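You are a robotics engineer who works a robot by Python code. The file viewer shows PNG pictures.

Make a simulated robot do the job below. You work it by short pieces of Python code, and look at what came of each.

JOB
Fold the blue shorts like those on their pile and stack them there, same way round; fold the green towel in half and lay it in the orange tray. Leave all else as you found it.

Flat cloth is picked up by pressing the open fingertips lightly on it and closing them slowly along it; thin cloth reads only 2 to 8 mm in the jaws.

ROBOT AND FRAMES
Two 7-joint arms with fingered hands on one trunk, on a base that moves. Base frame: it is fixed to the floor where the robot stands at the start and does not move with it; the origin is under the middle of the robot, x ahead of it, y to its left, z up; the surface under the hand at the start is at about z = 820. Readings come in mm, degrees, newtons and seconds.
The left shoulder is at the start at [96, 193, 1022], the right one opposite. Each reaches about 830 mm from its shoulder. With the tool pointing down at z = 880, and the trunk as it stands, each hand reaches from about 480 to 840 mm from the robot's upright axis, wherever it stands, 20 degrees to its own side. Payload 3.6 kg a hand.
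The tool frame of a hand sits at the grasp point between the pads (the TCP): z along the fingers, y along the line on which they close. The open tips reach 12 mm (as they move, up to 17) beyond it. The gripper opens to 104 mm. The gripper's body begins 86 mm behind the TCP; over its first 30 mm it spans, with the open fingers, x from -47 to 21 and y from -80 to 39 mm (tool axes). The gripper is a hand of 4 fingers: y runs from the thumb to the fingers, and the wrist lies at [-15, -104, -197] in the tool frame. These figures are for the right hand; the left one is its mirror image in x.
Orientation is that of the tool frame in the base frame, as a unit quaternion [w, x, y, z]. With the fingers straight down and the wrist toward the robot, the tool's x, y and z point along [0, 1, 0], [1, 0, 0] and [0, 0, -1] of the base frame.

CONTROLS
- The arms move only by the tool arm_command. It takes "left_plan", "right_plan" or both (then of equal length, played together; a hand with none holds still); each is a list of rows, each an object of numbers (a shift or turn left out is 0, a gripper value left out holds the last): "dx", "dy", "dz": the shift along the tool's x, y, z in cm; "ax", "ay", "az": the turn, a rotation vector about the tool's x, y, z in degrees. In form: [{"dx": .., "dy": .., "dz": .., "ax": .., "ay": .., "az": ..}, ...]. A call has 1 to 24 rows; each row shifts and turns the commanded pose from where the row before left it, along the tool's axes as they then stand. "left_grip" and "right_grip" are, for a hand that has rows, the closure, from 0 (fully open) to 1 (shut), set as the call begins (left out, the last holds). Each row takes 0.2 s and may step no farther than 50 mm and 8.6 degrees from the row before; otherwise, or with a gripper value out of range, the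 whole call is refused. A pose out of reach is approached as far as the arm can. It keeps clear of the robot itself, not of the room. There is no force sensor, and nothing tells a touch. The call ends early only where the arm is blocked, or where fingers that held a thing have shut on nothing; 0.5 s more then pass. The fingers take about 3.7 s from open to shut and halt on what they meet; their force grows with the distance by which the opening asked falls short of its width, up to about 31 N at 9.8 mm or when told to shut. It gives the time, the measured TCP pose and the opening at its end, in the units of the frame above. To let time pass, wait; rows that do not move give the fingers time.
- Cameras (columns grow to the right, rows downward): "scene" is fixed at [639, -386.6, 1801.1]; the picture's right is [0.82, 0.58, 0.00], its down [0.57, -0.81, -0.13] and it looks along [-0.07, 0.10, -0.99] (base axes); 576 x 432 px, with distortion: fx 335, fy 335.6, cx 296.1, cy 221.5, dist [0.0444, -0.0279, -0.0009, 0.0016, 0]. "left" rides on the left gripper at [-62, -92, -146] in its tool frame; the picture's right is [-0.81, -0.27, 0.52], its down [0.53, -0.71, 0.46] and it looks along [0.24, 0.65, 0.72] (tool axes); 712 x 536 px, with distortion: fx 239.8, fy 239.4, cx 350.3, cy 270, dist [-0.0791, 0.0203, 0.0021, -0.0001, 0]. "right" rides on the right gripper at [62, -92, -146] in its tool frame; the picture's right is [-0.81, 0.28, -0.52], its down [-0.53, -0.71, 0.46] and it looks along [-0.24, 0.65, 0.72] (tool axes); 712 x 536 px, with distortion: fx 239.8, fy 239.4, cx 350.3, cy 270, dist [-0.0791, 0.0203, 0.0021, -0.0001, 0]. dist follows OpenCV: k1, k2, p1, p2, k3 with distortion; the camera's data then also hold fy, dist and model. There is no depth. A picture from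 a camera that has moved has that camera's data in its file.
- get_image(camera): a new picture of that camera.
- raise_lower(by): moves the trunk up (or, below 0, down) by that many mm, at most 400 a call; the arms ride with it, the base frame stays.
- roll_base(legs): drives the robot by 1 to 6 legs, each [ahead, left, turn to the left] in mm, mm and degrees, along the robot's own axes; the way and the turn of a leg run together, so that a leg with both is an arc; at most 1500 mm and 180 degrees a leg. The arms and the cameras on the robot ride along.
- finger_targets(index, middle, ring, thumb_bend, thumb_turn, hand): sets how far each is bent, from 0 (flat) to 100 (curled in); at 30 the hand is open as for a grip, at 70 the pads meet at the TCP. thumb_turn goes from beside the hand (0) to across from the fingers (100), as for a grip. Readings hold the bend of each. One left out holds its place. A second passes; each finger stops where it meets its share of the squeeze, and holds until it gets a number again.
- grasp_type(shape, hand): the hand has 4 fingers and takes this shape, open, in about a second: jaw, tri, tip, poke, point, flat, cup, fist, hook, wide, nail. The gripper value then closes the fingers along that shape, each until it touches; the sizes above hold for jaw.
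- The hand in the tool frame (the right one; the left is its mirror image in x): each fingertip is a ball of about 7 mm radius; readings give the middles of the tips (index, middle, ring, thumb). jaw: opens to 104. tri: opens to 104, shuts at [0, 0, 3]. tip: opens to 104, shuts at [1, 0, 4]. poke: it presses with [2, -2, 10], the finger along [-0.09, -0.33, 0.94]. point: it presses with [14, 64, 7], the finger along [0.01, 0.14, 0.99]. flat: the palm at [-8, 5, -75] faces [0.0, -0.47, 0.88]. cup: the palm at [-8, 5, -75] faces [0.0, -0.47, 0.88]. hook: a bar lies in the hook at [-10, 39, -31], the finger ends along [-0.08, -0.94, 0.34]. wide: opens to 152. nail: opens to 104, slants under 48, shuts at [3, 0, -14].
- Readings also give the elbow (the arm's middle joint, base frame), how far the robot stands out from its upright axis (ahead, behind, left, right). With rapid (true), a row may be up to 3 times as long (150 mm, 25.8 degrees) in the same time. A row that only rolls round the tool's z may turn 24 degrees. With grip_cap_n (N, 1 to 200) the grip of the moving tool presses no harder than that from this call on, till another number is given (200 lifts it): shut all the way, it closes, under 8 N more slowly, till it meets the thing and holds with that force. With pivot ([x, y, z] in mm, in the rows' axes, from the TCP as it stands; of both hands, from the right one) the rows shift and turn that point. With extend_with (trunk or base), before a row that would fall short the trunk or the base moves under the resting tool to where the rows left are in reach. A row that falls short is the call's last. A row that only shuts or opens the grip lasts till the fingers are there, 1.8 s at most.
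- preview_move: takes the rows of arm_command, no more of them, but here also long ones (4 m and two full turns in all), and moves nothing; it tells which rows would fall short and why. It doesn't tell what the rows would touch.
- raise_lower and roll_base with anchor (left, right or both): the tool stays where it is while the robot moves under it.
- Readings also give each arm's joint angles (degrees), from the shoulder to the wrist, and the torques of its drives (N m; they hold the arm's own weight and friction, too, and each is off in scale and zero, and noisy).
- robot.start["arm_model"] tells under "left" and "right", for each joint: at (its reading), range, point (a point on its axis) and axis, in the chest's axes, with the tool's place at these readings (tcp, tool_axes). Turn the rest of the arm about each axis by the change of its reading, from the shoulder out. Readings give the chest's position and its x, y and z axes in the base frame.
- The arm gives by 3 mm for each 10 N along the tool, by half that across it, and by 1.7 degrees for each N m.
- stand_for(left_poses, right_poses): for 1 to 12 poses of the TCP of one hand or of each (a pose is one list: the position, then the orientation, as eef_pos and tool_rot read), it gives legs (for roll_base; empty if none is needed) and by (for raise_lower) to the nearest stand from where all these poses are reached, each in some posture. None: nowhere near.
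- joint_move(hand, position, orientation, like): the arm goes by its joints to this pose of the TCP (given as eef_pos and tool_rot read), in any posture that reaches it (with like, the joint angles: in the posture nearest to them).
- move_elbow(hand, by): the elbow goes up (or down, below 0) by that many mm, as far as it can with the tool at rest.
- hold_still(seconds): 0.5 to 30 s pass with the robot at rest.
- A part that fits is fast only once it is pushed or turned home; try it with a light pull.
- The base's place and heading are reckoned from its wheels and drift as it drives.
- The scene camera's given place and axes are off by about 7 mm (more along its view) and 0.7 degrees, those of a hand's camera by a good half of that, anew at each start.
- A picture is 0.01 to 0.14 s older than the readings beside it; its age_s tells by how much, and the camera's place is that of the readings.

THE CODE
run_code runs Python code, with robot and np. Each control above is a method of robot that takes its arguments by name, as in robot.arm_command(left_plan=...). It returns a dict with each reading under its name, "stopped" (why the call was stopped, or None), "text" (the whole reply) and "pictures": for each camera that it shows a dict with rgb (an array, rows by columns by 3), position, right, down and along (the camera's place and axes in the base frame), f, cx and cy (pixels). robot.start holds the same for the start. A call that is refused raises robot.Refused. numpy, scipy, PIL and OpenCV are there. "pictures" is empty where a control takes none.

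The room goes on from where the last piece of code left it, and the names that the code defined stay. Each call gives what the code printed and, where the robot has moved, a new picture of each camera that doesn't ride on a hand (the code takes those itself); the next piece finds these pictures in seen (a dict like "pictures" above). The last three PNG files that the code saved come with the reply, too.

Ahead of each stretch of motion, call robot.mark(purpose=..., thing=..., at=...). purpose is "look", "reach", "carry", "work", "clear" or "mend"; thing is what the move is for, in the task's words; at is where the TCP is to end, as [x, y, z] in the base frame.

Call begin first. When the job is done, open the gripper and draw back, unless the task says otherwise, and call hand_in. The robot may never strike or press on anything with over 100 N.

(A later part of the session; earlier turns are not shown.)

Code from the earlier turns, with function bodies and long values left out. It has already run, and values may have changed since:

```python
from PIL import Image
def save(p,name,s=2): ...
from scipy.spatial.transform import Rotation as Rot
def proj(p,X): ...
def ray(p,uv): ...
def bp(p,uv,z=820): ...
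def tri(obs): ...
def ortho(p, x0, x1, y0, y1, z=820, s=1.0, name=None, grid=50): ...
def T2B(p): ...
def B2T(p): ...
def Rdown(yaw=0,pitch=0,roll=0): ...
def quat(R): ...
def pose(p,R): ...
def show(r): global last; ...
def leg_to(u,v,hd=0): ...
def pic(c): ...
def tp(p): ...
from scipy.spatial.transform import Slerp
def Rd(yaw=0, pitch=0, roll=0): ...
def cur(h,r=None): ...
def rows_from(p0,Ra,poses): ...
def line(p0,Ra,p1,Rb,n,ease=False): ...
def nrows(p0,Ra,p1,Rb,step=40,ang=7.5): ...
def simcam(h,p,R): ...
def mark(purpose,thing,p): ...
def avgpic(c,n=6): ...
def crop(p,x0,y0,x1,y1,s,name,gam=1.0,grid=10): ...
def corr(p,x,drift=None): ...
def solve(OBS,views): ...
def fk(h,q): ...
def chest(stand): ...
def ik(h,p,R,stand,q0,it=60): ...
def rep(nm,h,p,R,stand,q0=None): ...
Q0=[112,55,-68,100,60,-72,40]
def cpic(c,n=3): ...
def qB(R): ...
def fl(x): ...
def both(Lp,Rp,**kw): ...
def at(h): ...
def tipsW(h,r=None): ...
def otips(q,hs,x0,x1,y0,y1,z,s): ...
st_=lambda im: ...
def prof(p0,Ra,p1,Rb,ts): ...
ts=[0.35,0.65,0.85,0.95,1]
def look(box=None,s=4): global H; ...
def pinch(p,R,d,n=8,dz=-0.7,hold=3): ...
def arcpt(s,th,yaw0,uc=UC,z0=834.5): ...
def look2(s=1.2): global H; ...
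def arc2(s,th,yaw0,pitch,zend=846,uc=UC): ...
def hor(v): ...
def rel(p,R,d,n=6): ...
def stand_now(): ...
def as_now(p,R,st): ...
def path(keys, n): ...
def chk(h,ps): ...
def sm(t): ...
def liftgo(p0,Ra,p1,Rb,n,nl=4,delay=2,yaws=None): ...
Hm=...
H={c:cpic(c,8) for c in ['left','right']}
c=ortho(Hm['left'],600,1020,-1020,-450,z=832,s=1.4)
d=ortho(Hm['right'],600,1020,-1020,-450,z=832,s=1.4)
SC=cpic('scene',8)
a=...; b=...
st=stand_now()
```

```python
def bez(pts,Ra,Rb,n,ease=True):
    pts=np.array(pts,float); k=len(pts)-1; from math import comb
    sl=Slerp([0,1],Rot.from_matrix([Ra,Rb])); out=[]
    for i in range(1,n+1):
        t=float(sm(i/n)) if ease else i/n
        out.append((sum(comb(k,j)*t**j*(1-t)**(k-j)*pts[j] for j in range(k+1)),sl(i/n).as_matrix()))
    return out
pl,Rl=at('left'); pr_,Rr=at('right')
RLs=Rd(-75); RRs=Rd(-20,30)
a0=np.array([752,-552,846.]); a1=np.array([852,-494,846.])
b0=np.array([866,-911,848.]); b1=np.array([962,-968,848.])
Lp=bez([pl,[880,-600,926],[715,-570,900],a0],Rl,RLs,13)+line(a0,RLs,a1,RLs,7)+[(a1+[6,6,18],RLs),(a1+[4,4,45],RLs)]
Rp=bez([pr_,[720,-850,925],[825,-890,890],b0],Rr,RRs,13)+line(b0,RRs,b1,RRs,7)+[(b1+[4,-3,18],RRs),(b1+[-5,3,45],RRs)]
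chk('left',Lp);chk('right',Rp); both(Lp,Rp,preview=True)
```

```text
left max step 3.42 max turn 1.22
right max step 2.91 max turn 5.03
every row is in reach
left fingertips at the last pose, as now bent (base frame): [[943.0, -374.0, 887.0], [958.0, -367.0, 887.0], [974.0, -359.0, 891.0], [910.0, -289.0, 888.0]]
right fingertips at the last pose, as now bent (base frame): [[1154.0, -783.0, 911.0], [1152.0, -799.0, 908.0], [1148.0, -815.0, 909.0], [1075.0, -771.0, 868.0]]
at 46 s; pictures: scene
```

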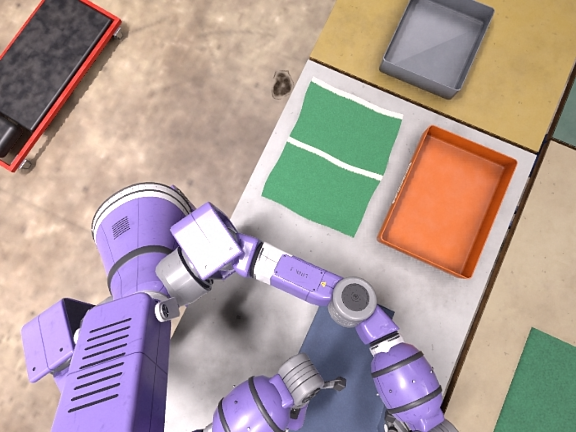

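```python
mark('mend','blue shorts',Rp[-1][0])
r=both(Lp,Rp,left_grip=0.95,right_grip=0.95); look2()
```

```text
t 50.5 stopped None
left [ 856.3 -490.3  890.8] [0.0, 0.976, 0.219, -0.001] w 5.6 j [121.3, 84.3, -71.4, 82.2, 115.0, -77.8, -48.1] tq [8.29, 1.95, 6.22, 1.32, 0.66, 0.54, -0.02] elb [ 579. -286. 1025.]
right [ 956.8 -964.8  892.8] [0.13, 0.74, 0.621, 0.225] w 4.3 j [128.4, -1.7, -97.4, 41.0, 47.6, -32.8, 66.5] tq [19.79, 0.15, 3.36, -1.06, -0.22, 0.45, 0.06] elb [ 482. -981. 1027.]
base [ 203.9 -650.2] -29.22 chest [ 271. -687. 1034.] [-248.0, 288.0] [850.0, 290.0, 620.0, 260.0]
left err [ 0.3 -0.3 -0.2] [ 0.03 -0.11 -0.08] bend [68.0, 68.0, 68.0, 68.0, 100.0] tips [[-6.1, 9.2, 3.3], [11.3, 10.1, 3.9], [27.3, 9.7, -0.7], [0.3, -11.8, 2.8]]
right err [-0.2  0.2 -0.2] [-0.14 -0.07  0.18] bend [68.0, 68.0, 68.0, 69.0, 100.0] tips [[6.2, 8.6, 4.2], [-10.8, 9.6, 4.5], [-27.1, 10.0, 0.1], [-0.5, -11.7, 3.5]]
at 51 s; pictures: scene, left.png, right.png
```

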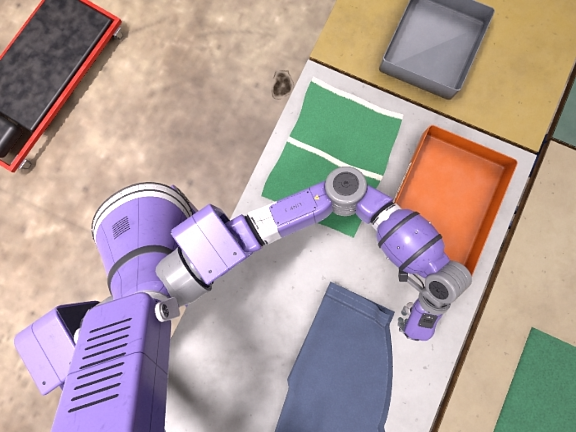

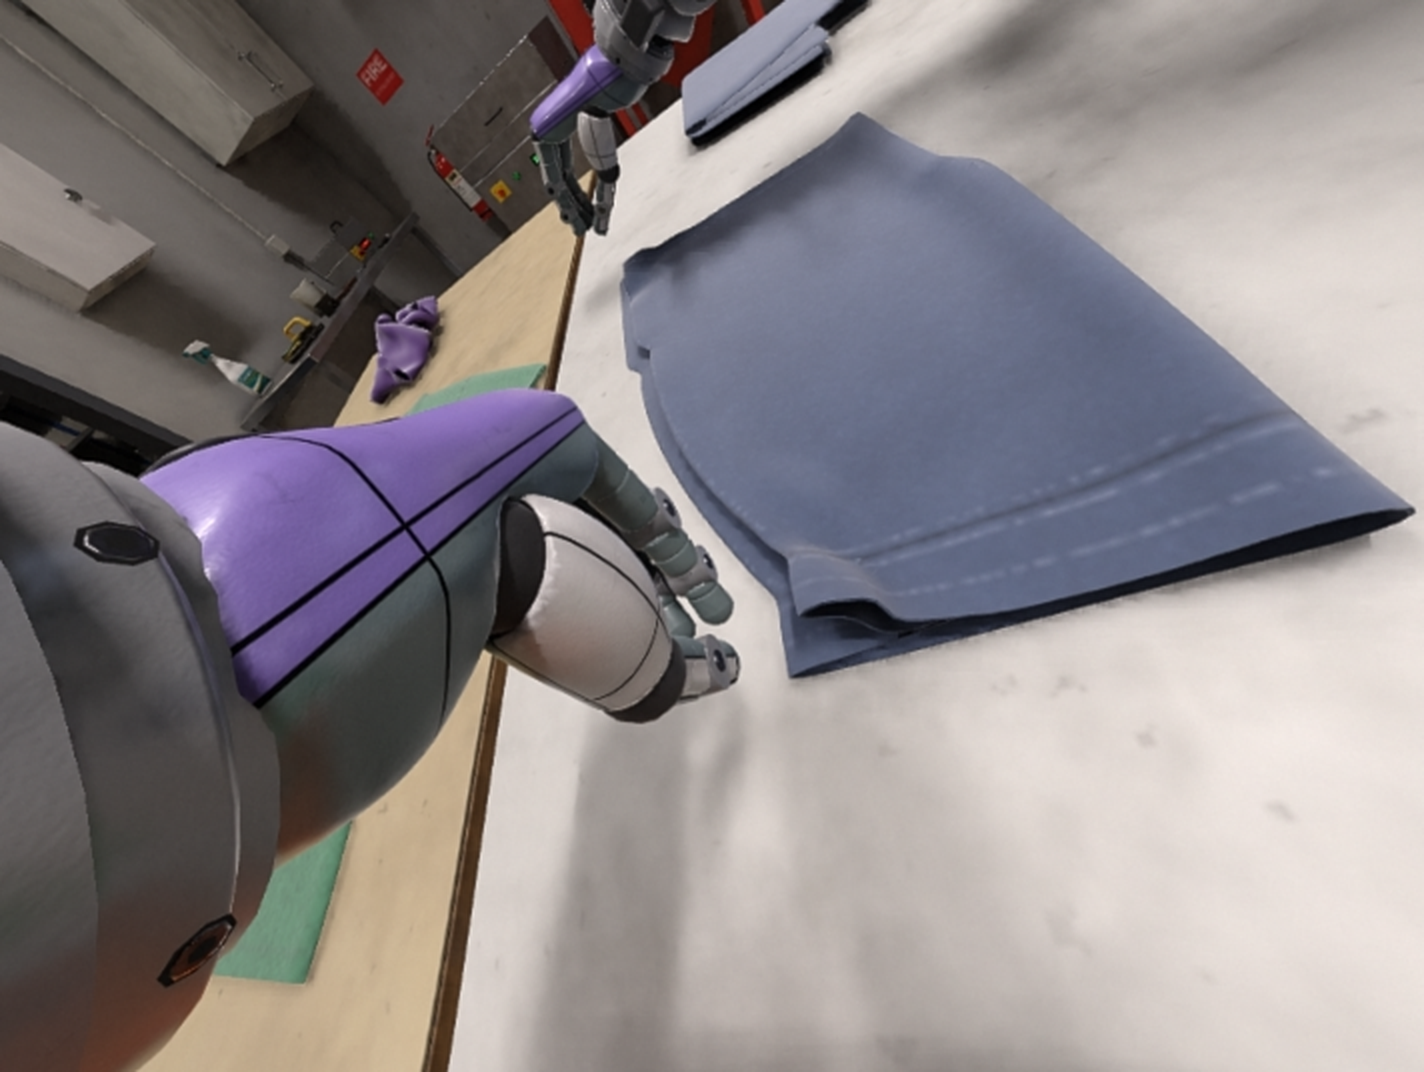

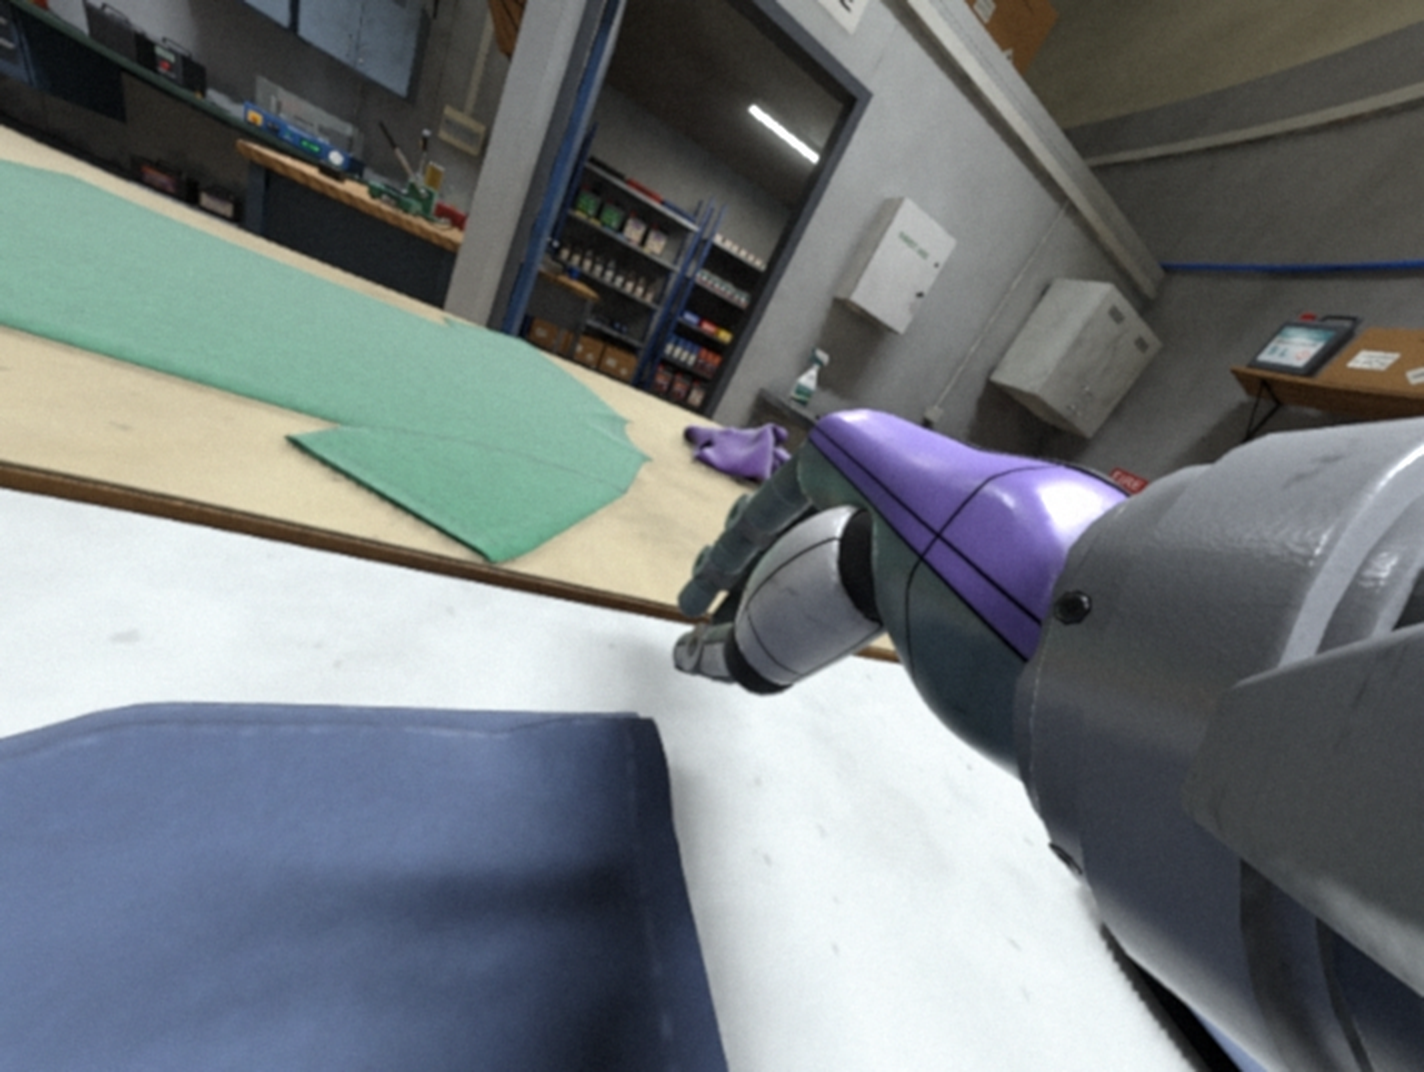

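```python
pl,Rl=at('left'); pr_,Rr=at('right')
RL=Rd(-90); RR=Rd(-78)
hl=np.array([902,-764,872.]); hr=np.array([682,-765,872.])
Lp=bez([pl,[870,-560,905],[902,-764,915],hl],Rl,RL,15); Rp=bez([pr_,[850,-930,915],[682,-790,925],hr],Rr,RR,15)
chk('left',Lp);chk('right',Rp)
Hs=dict(H)
mark('reach','blue shorts',hl)
r=both(Lp,Rp,left_grip=0.27,right_grip=0.27); look2()
a=otips(H['left'],['left','right'],600,1000,-1000,-600,831,2); b=otips(H['right'],['left','right'],600,1000,-1000,-600,831,2)
Image.fromarray(np.hstack([a,b])).save('c1.png')
```

```text
left max step 3.08 max turn 1.0
right max step 3.58 max turn 4.31
t 54.0 stopped None
left [ 902.4 -764.3  871.1] [-0.002, 0.996, 0.09, -0.003] w 76.0 j [124.2, 40.9, -73.3, 55.7, 106.9, -76.0, -47.9] tq [17.55, 0.77, 4.97, 2.34, 0.49, 0.47, 0.12] elb [ 690. -490. 1018.]
right [ 681.8 -764.5  871.3] [-0.002, 0.981, 0.192, 0.0] w 77.5 j [141.2, -14.2, -95.3, 80.0, 81.7, -112.5, 138.2] tq [13.8, 2.37, 4.35, -1.2, -0.4, -0.27, 0.04] elb [ 493. -911. 1092.]
base [ 203.9 -650.2] -29.22 chest [ 271. -687. 1033.] [-248.0, 288.0] [740.0, 290.0, 460.0, 260.0]
left err [ 0.4 -0.3 -0.9] [ 0.26 -0.32 -0.11] bend [41.0, 41.0, 41.0, 41.0, 99.0] tips [[-6.6, 45.1, 3.7], [10.7, 45.2, 4.1], [27.3, 44.7, 1.6], [1.0, -45.6, 3.6]]
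right err [-0.2  0.5 -0.7] [0.22 0.04 0.07] bend [41.0, 41.0, 41.0, 40.0, 99.0] tips [[5.5, 45.1, 3.6], [-10.5, 44.9, 4.5], [-27.5, 45.8, 1.4], [-0.8, -45.8, 2.7]]
at 54 s; pictures: scene, left.png, right.png, c1.png
```

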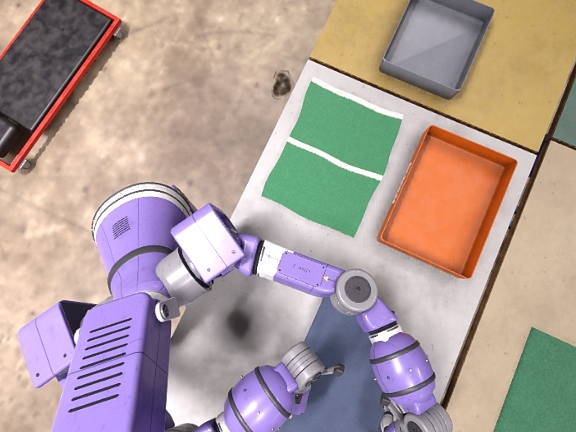

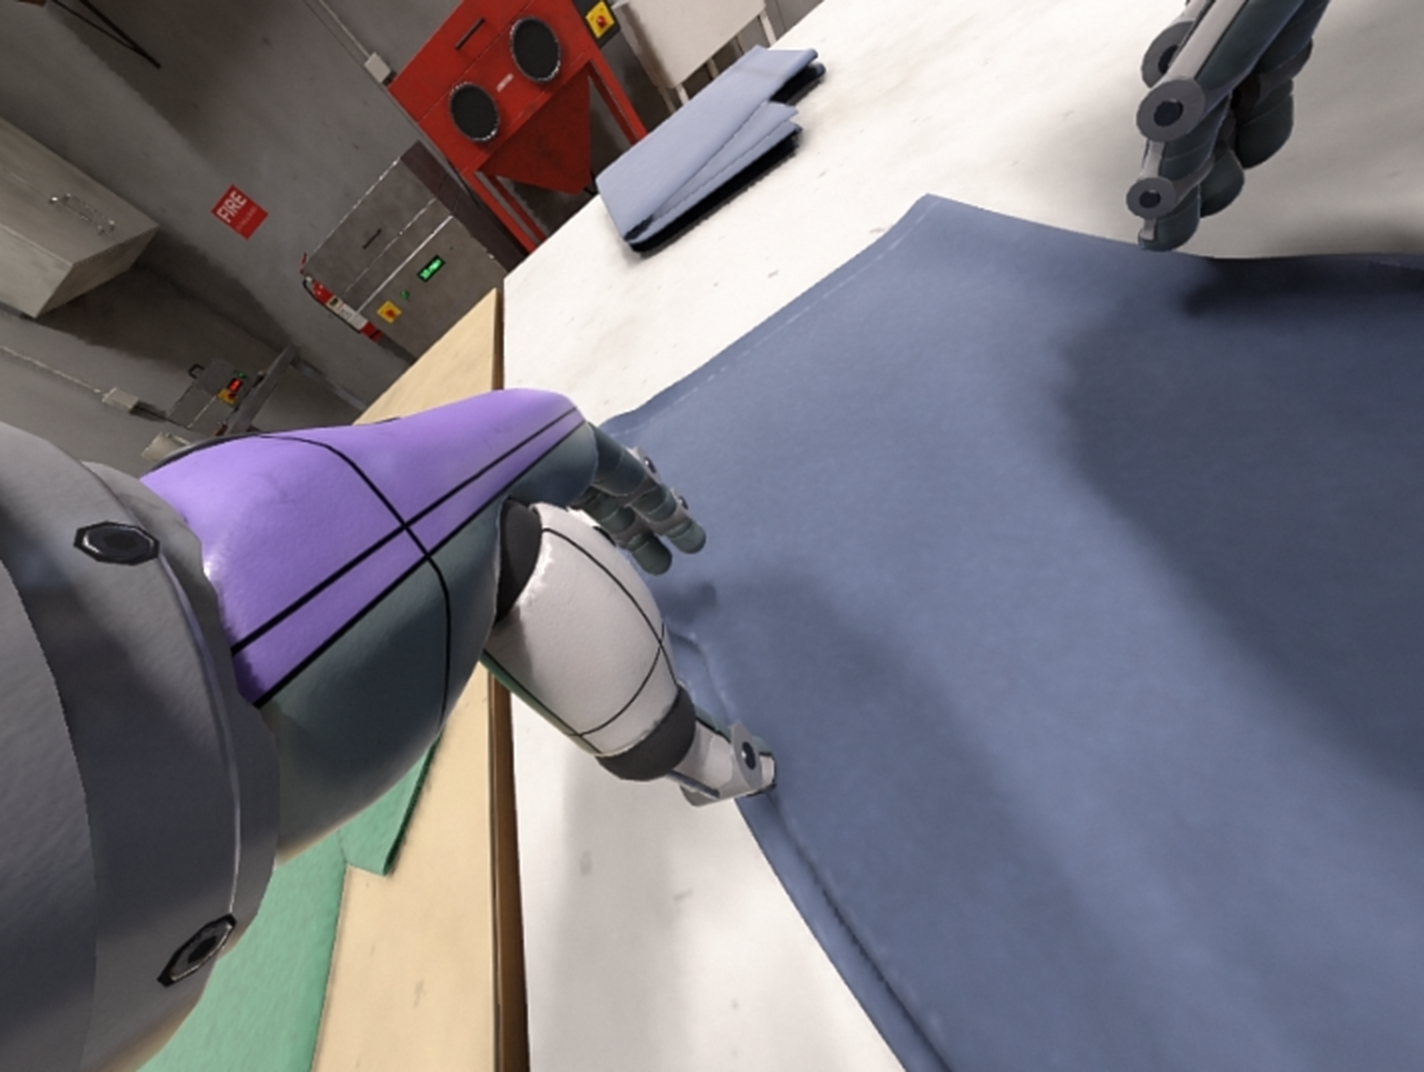

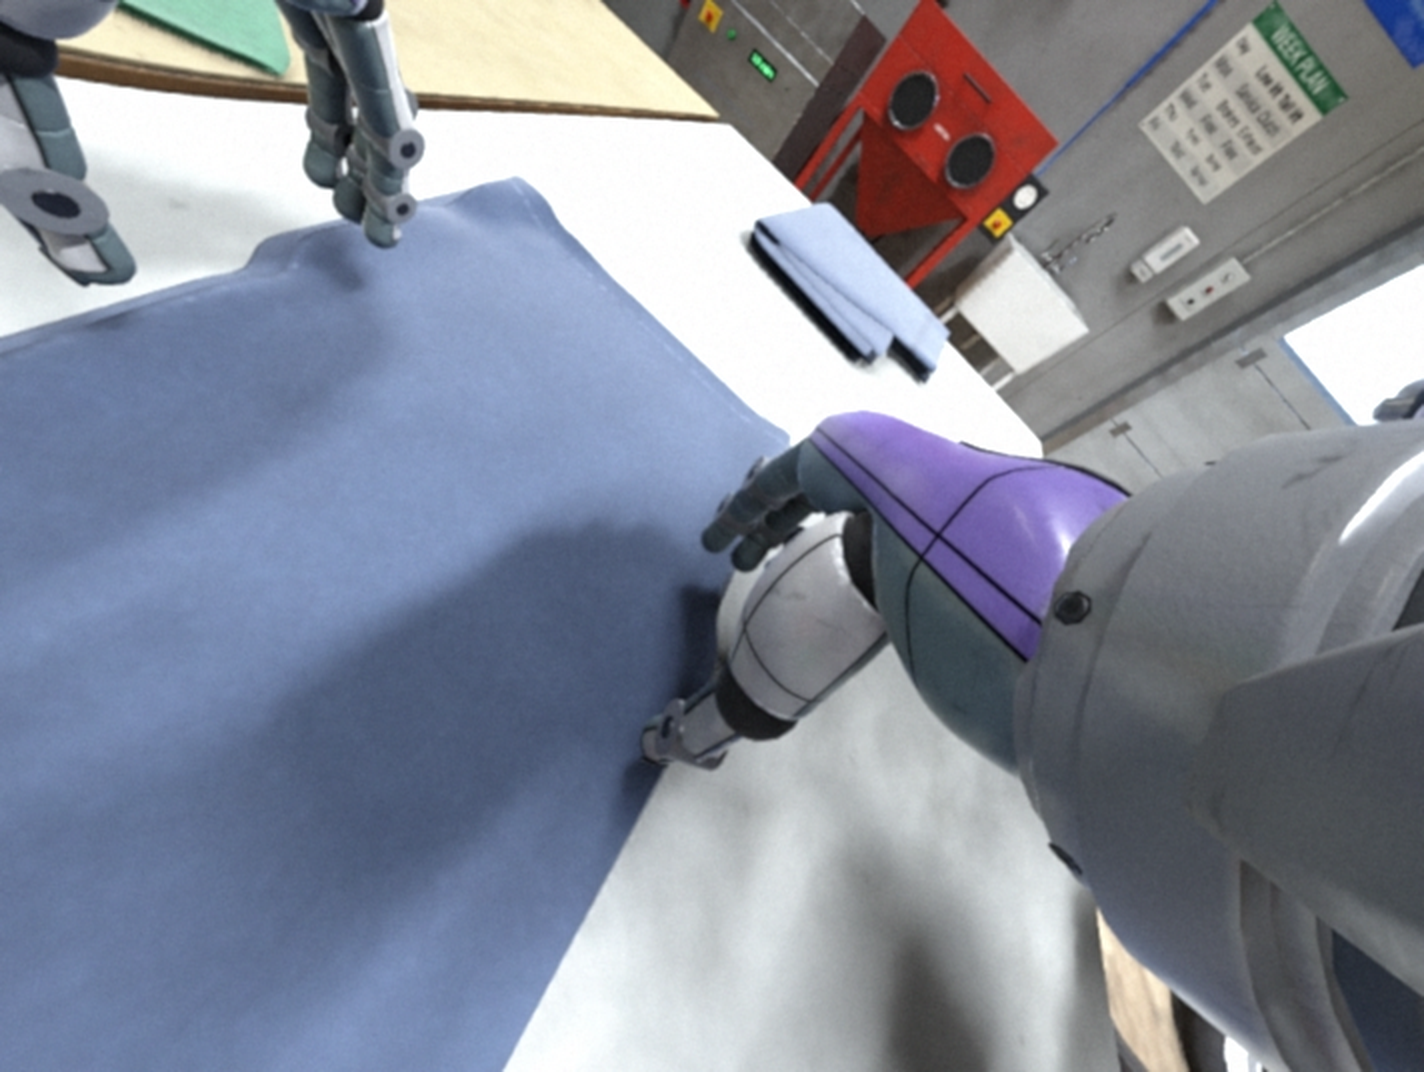

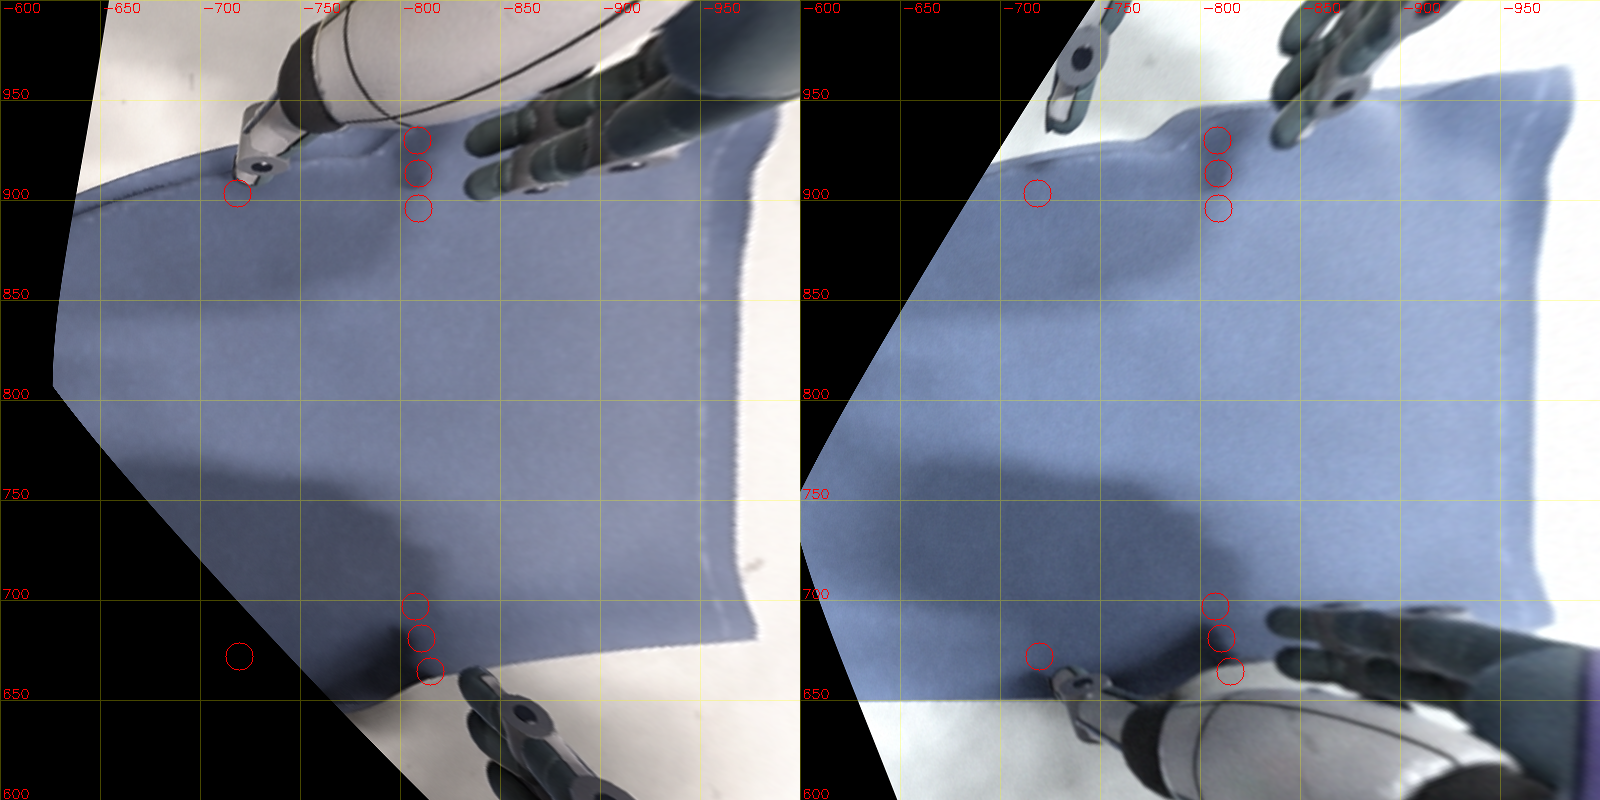

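```python
gL=np.array([898,-764,834.]); gR=np.array([685,-765,834.])
mark('reach','blue shorts',gL)
r=both(prof(*at('left'),gL,RL,ts),prof(*at('right'),gR,RR,ts)); look()
```

```text
t 55.5 stopped None
left [ 898.4 -764.4  835.3] [0.0, 0.996, 0.091, -0.001] w 76.0 j [119.6, 42.2, -72.7, 58.6, 106.0, -72.2, -48.3] tq [14.84, 1.29, 4.48, 2.53, 0.43, 0.15, 0.12] elb [ 688. -483.  999.]
right [ 684.4 -765.2  835.3] [0.003, 0.981, 0.194, 0.0] w 76.9 j [137.3, -14.9, -98.3, 79.8, 78.6, -110.4, 139.4] tq [12.39, 1.46, 3.68, -0.8, 0.09, -0.1, -0.02] elb [ 498. -910. 1070.]
base [ 203.9 -650.2] -29.22 chest [ 271. -687. 1033.] [-248.0, 288.0] [730.0, 290.0, 460.0, 260.0]
left err [ 0.4 -0.4  1.3] [ 0.01 -0.11 -0.22] bend [41.0, 41.0, 41.0, 41.0, 99.0] tips [[-6.6, 45.1, 3.7], [10.7, 45.2, 4.1], [27.3, 44.7, 1.6], [0.2, -46.0, 3.1]]
right err [-0.6 -0.2  1.3] [-0.34 -0.07 -0.16] bend [41.0, 41.0, 41.0, 40.0, 99.0] tips [[5.5, 45.1, 3.6], [-10.5, 44.9, 4.5], [-27.5, 45.8, 1.4], [-0.8, -45.8, 2.7]]
at 56 s; pictures: scene, c1.png
```

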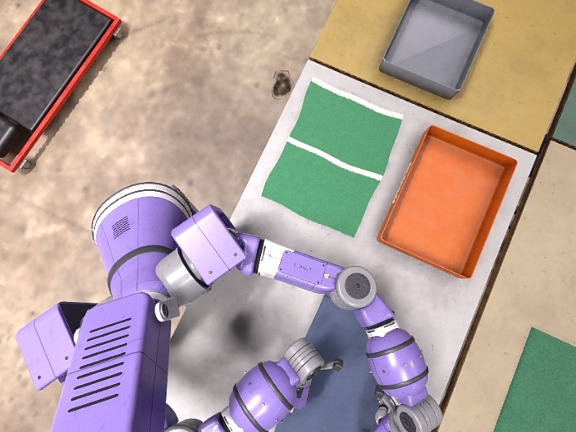

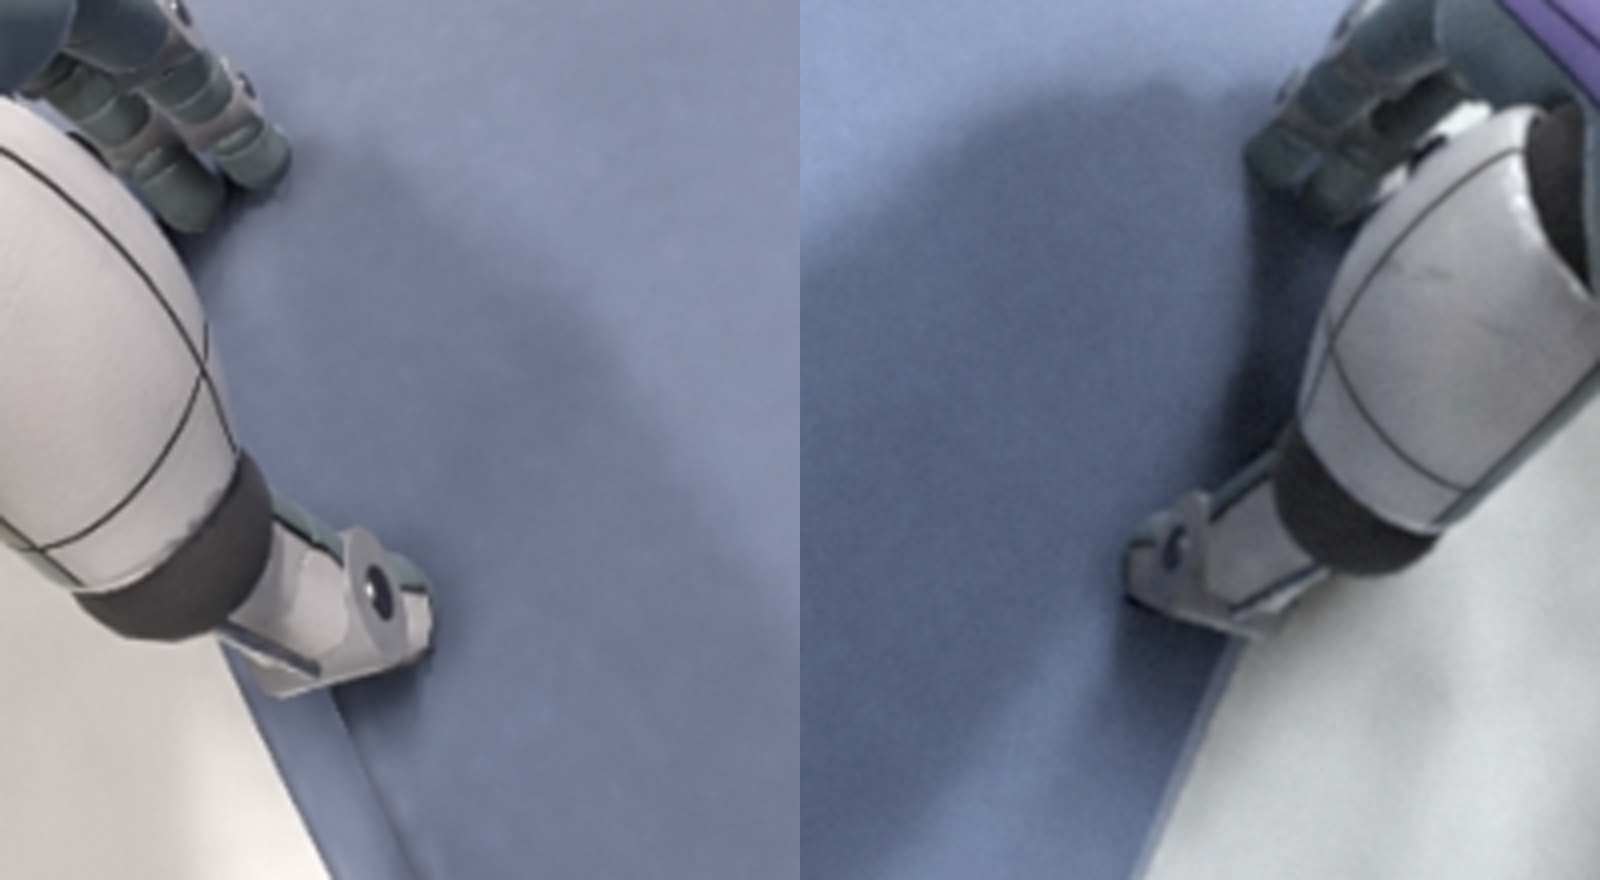

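```python
mark('work','blue shorts',gL)
r=both(pinch(gL,RL,0,12,-1.3),pinch(gR,RR,0,12,-1.3),left_grip=1,right_grip=1); look2()
```

```text
t 62.6 stopped None
left [ 897.7 -764.8  836.5] [0.003, 0.996, 0.089, 0.0] w 0.0 j [119.5, 42.4, -72.5, 58.9, 106.1, -72.1, -48.5] tq [13.65, 1.73, 3.22, 1.48, -0.17, 0.01, -0.01] elb [ 687. -482.  998.]
right [ 684.9 -764.7  834.9] [0.0, 0.981, 0.193, 0.0] w 0.0 j [137.1, -14.9, -98.3, 79.6, 78.6, -110.2, 139.4] tq [12.29, 1.6, 3.45, -0.72, 0.07, -0.32, -0.12] elb [ 498. -910. 1070.]
base [ 203.9 -650.2] -29.22 chest [ 270. -687. 1033.] [-248.0, 288.0] [720.0, 290.0, 460.0, 260.0]
left err [-0.3 -0.8  3.8] [-0.34 -0.03  0.  ] bend [70.0, 71.0, 72.0, 66.0, 100.0] tips [[-6.7, 3.0, 3.6], [10.9, 2.5, 4.1], [26.6, 0.3, 1.0], [-0.9, -16.0, 3.3]]
right err [-0.1  0.3  2.2] [ 0.    0.   -0.04] bend [72.0, 72.0, 72.0, 58.0, 100.0] tips [[6.4, -1.7, 2.0], [-10.6, -1.9, 3.2], [-26.8, 0.1, 0.3], [0.6, -21.1, 2.1]]
at 63 s; pictures: scene, left.png, right.png
```

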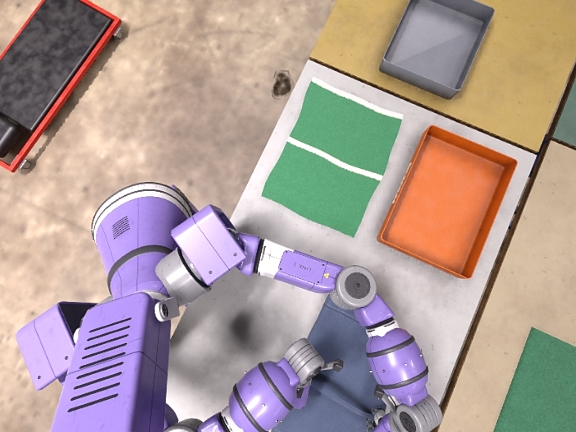

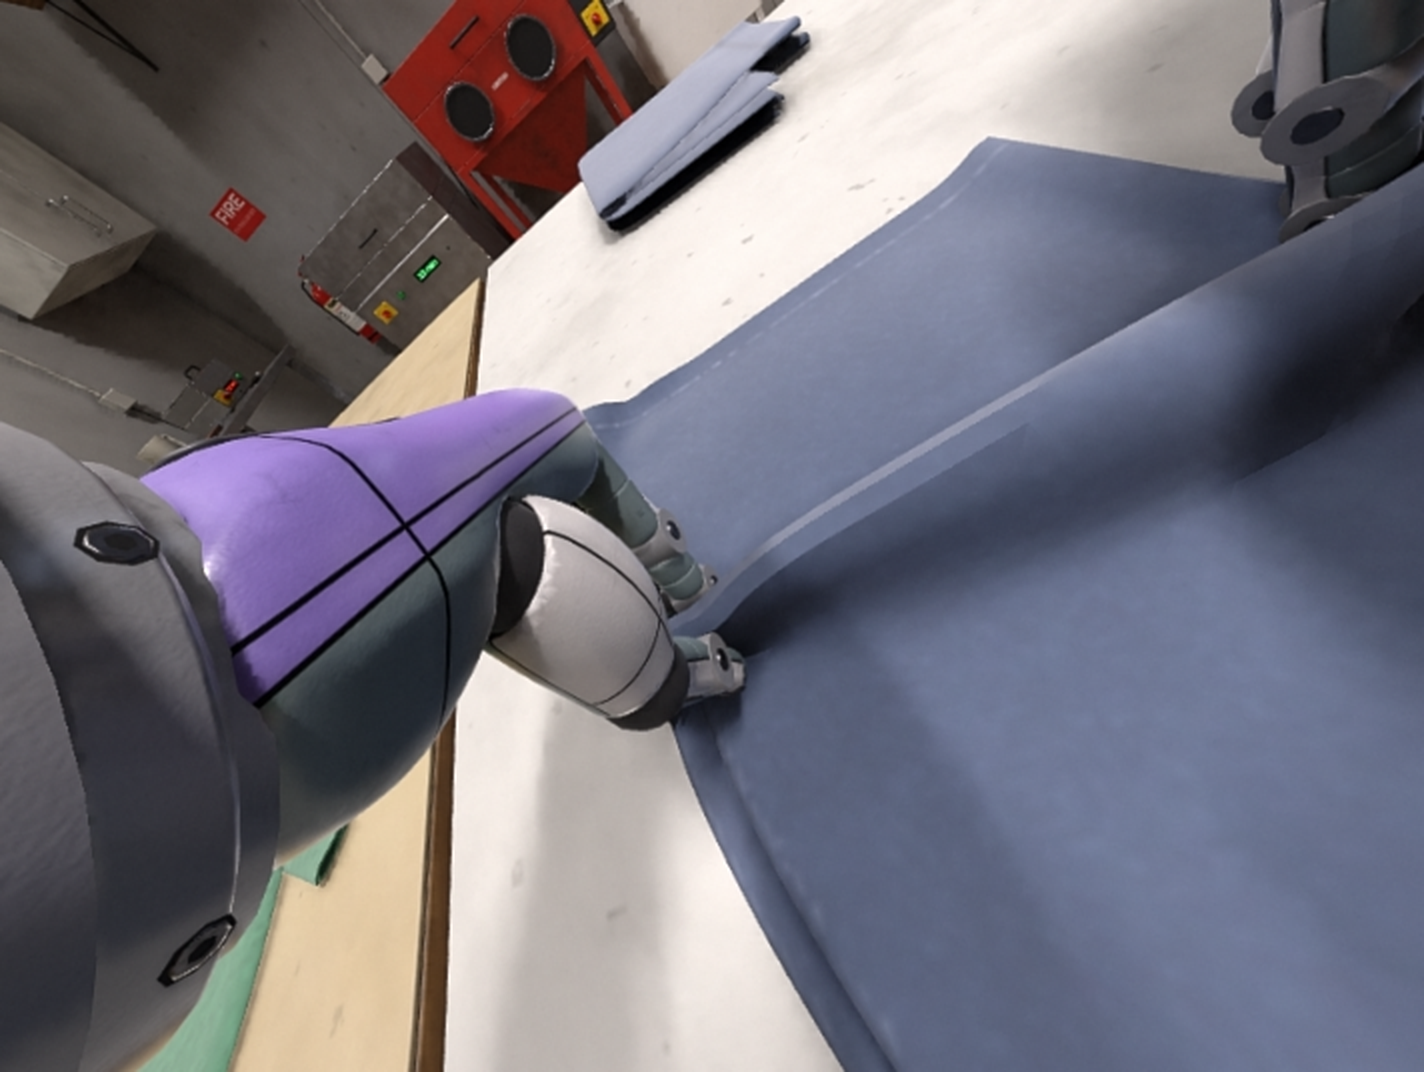

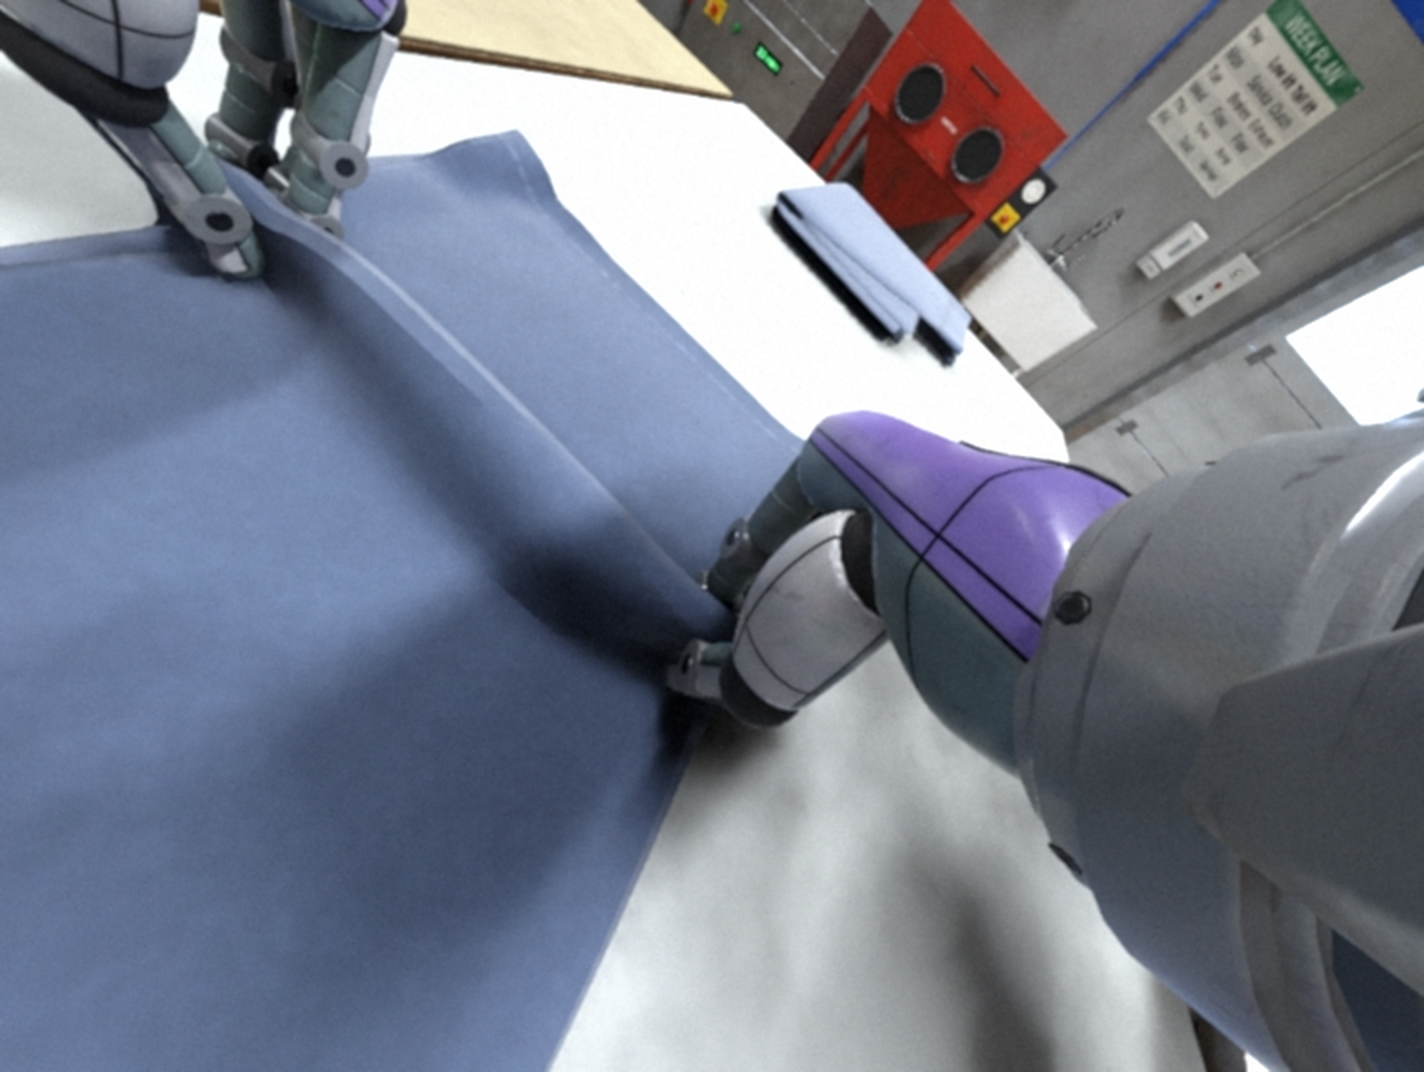

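```python
Hp=dict(H)
pl,Rl=at('left'); pr_,Rr=at('right')
zs=[842,856,876,898,915]
mark('carry','blue shorts',[898,-764,915])
r=both([(np.array([pl[0],pl[1],z]),Rl) for z in zs],[(np.array([pr_[0],pr_[1],z]),Rr) for z in zs]); look2()
a=crop(H['left'],295,40,430,160,6,None,0.7); b=crop(H['right'],345,105,480,225,6,None,0.9)
Image.fromarray(np.hstack([a,b])).save('c1.png')
```

```text
t 64.4 stopped None
left [ 898.  -764.2  914.3] [0.001, 0.996, 0.089, -0.002] w 0.0 j [128.8, 40.6, -73.3, 55.4, 107.6, -79.8, -45.8] tq [17.45, 0.21, 5.27, 1.79, 0.41, 0.71, 0.02] elb [ 690. -491. 1038.]
right [ 684.8 -765.   913.8] [0.001, 0.981, 0.193, -0.002] w 0.0 j [147.9, -14.7, -94.8, 77.0, 86.8, -112.6, 134.5] tq [13.9, 3.01, 4.61, -2.13, -0.29, -0.43, 0.03] elb [ 484. -903. 1125.]
base [ 203.8 -650.2] -29.22 chest [ 271. -687. 1033.] [-248.0, 288.0] [720.0, 290.0, 460.0, 260.0]
left err [ 0.  -0.2 -0.7] [-0.09 -0.24  0.  ] bend [69.0, 71.0, 72.0, 67.0, 100.0] tips [[-6.4, 4.3, 4.6], [9.8, 3.8, 4.3], [26.6, 0.3, 1.0], [-0.7, -13.5, 4.0]]
right err [-0.2  0.  -1.2] [-0.07 -0.25 -0.04] bend [71.0, 72.0, 72.0, 58.0, 100.0] tips [[5.9, -2.8, 3.1], [-10.6, -1.9, 3.2], [-26.8, 0.1, 0.3], [0.8, -20.3, 2.2]]
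at 65 s; pictures: scene, left.png, right.png, c1.png
```

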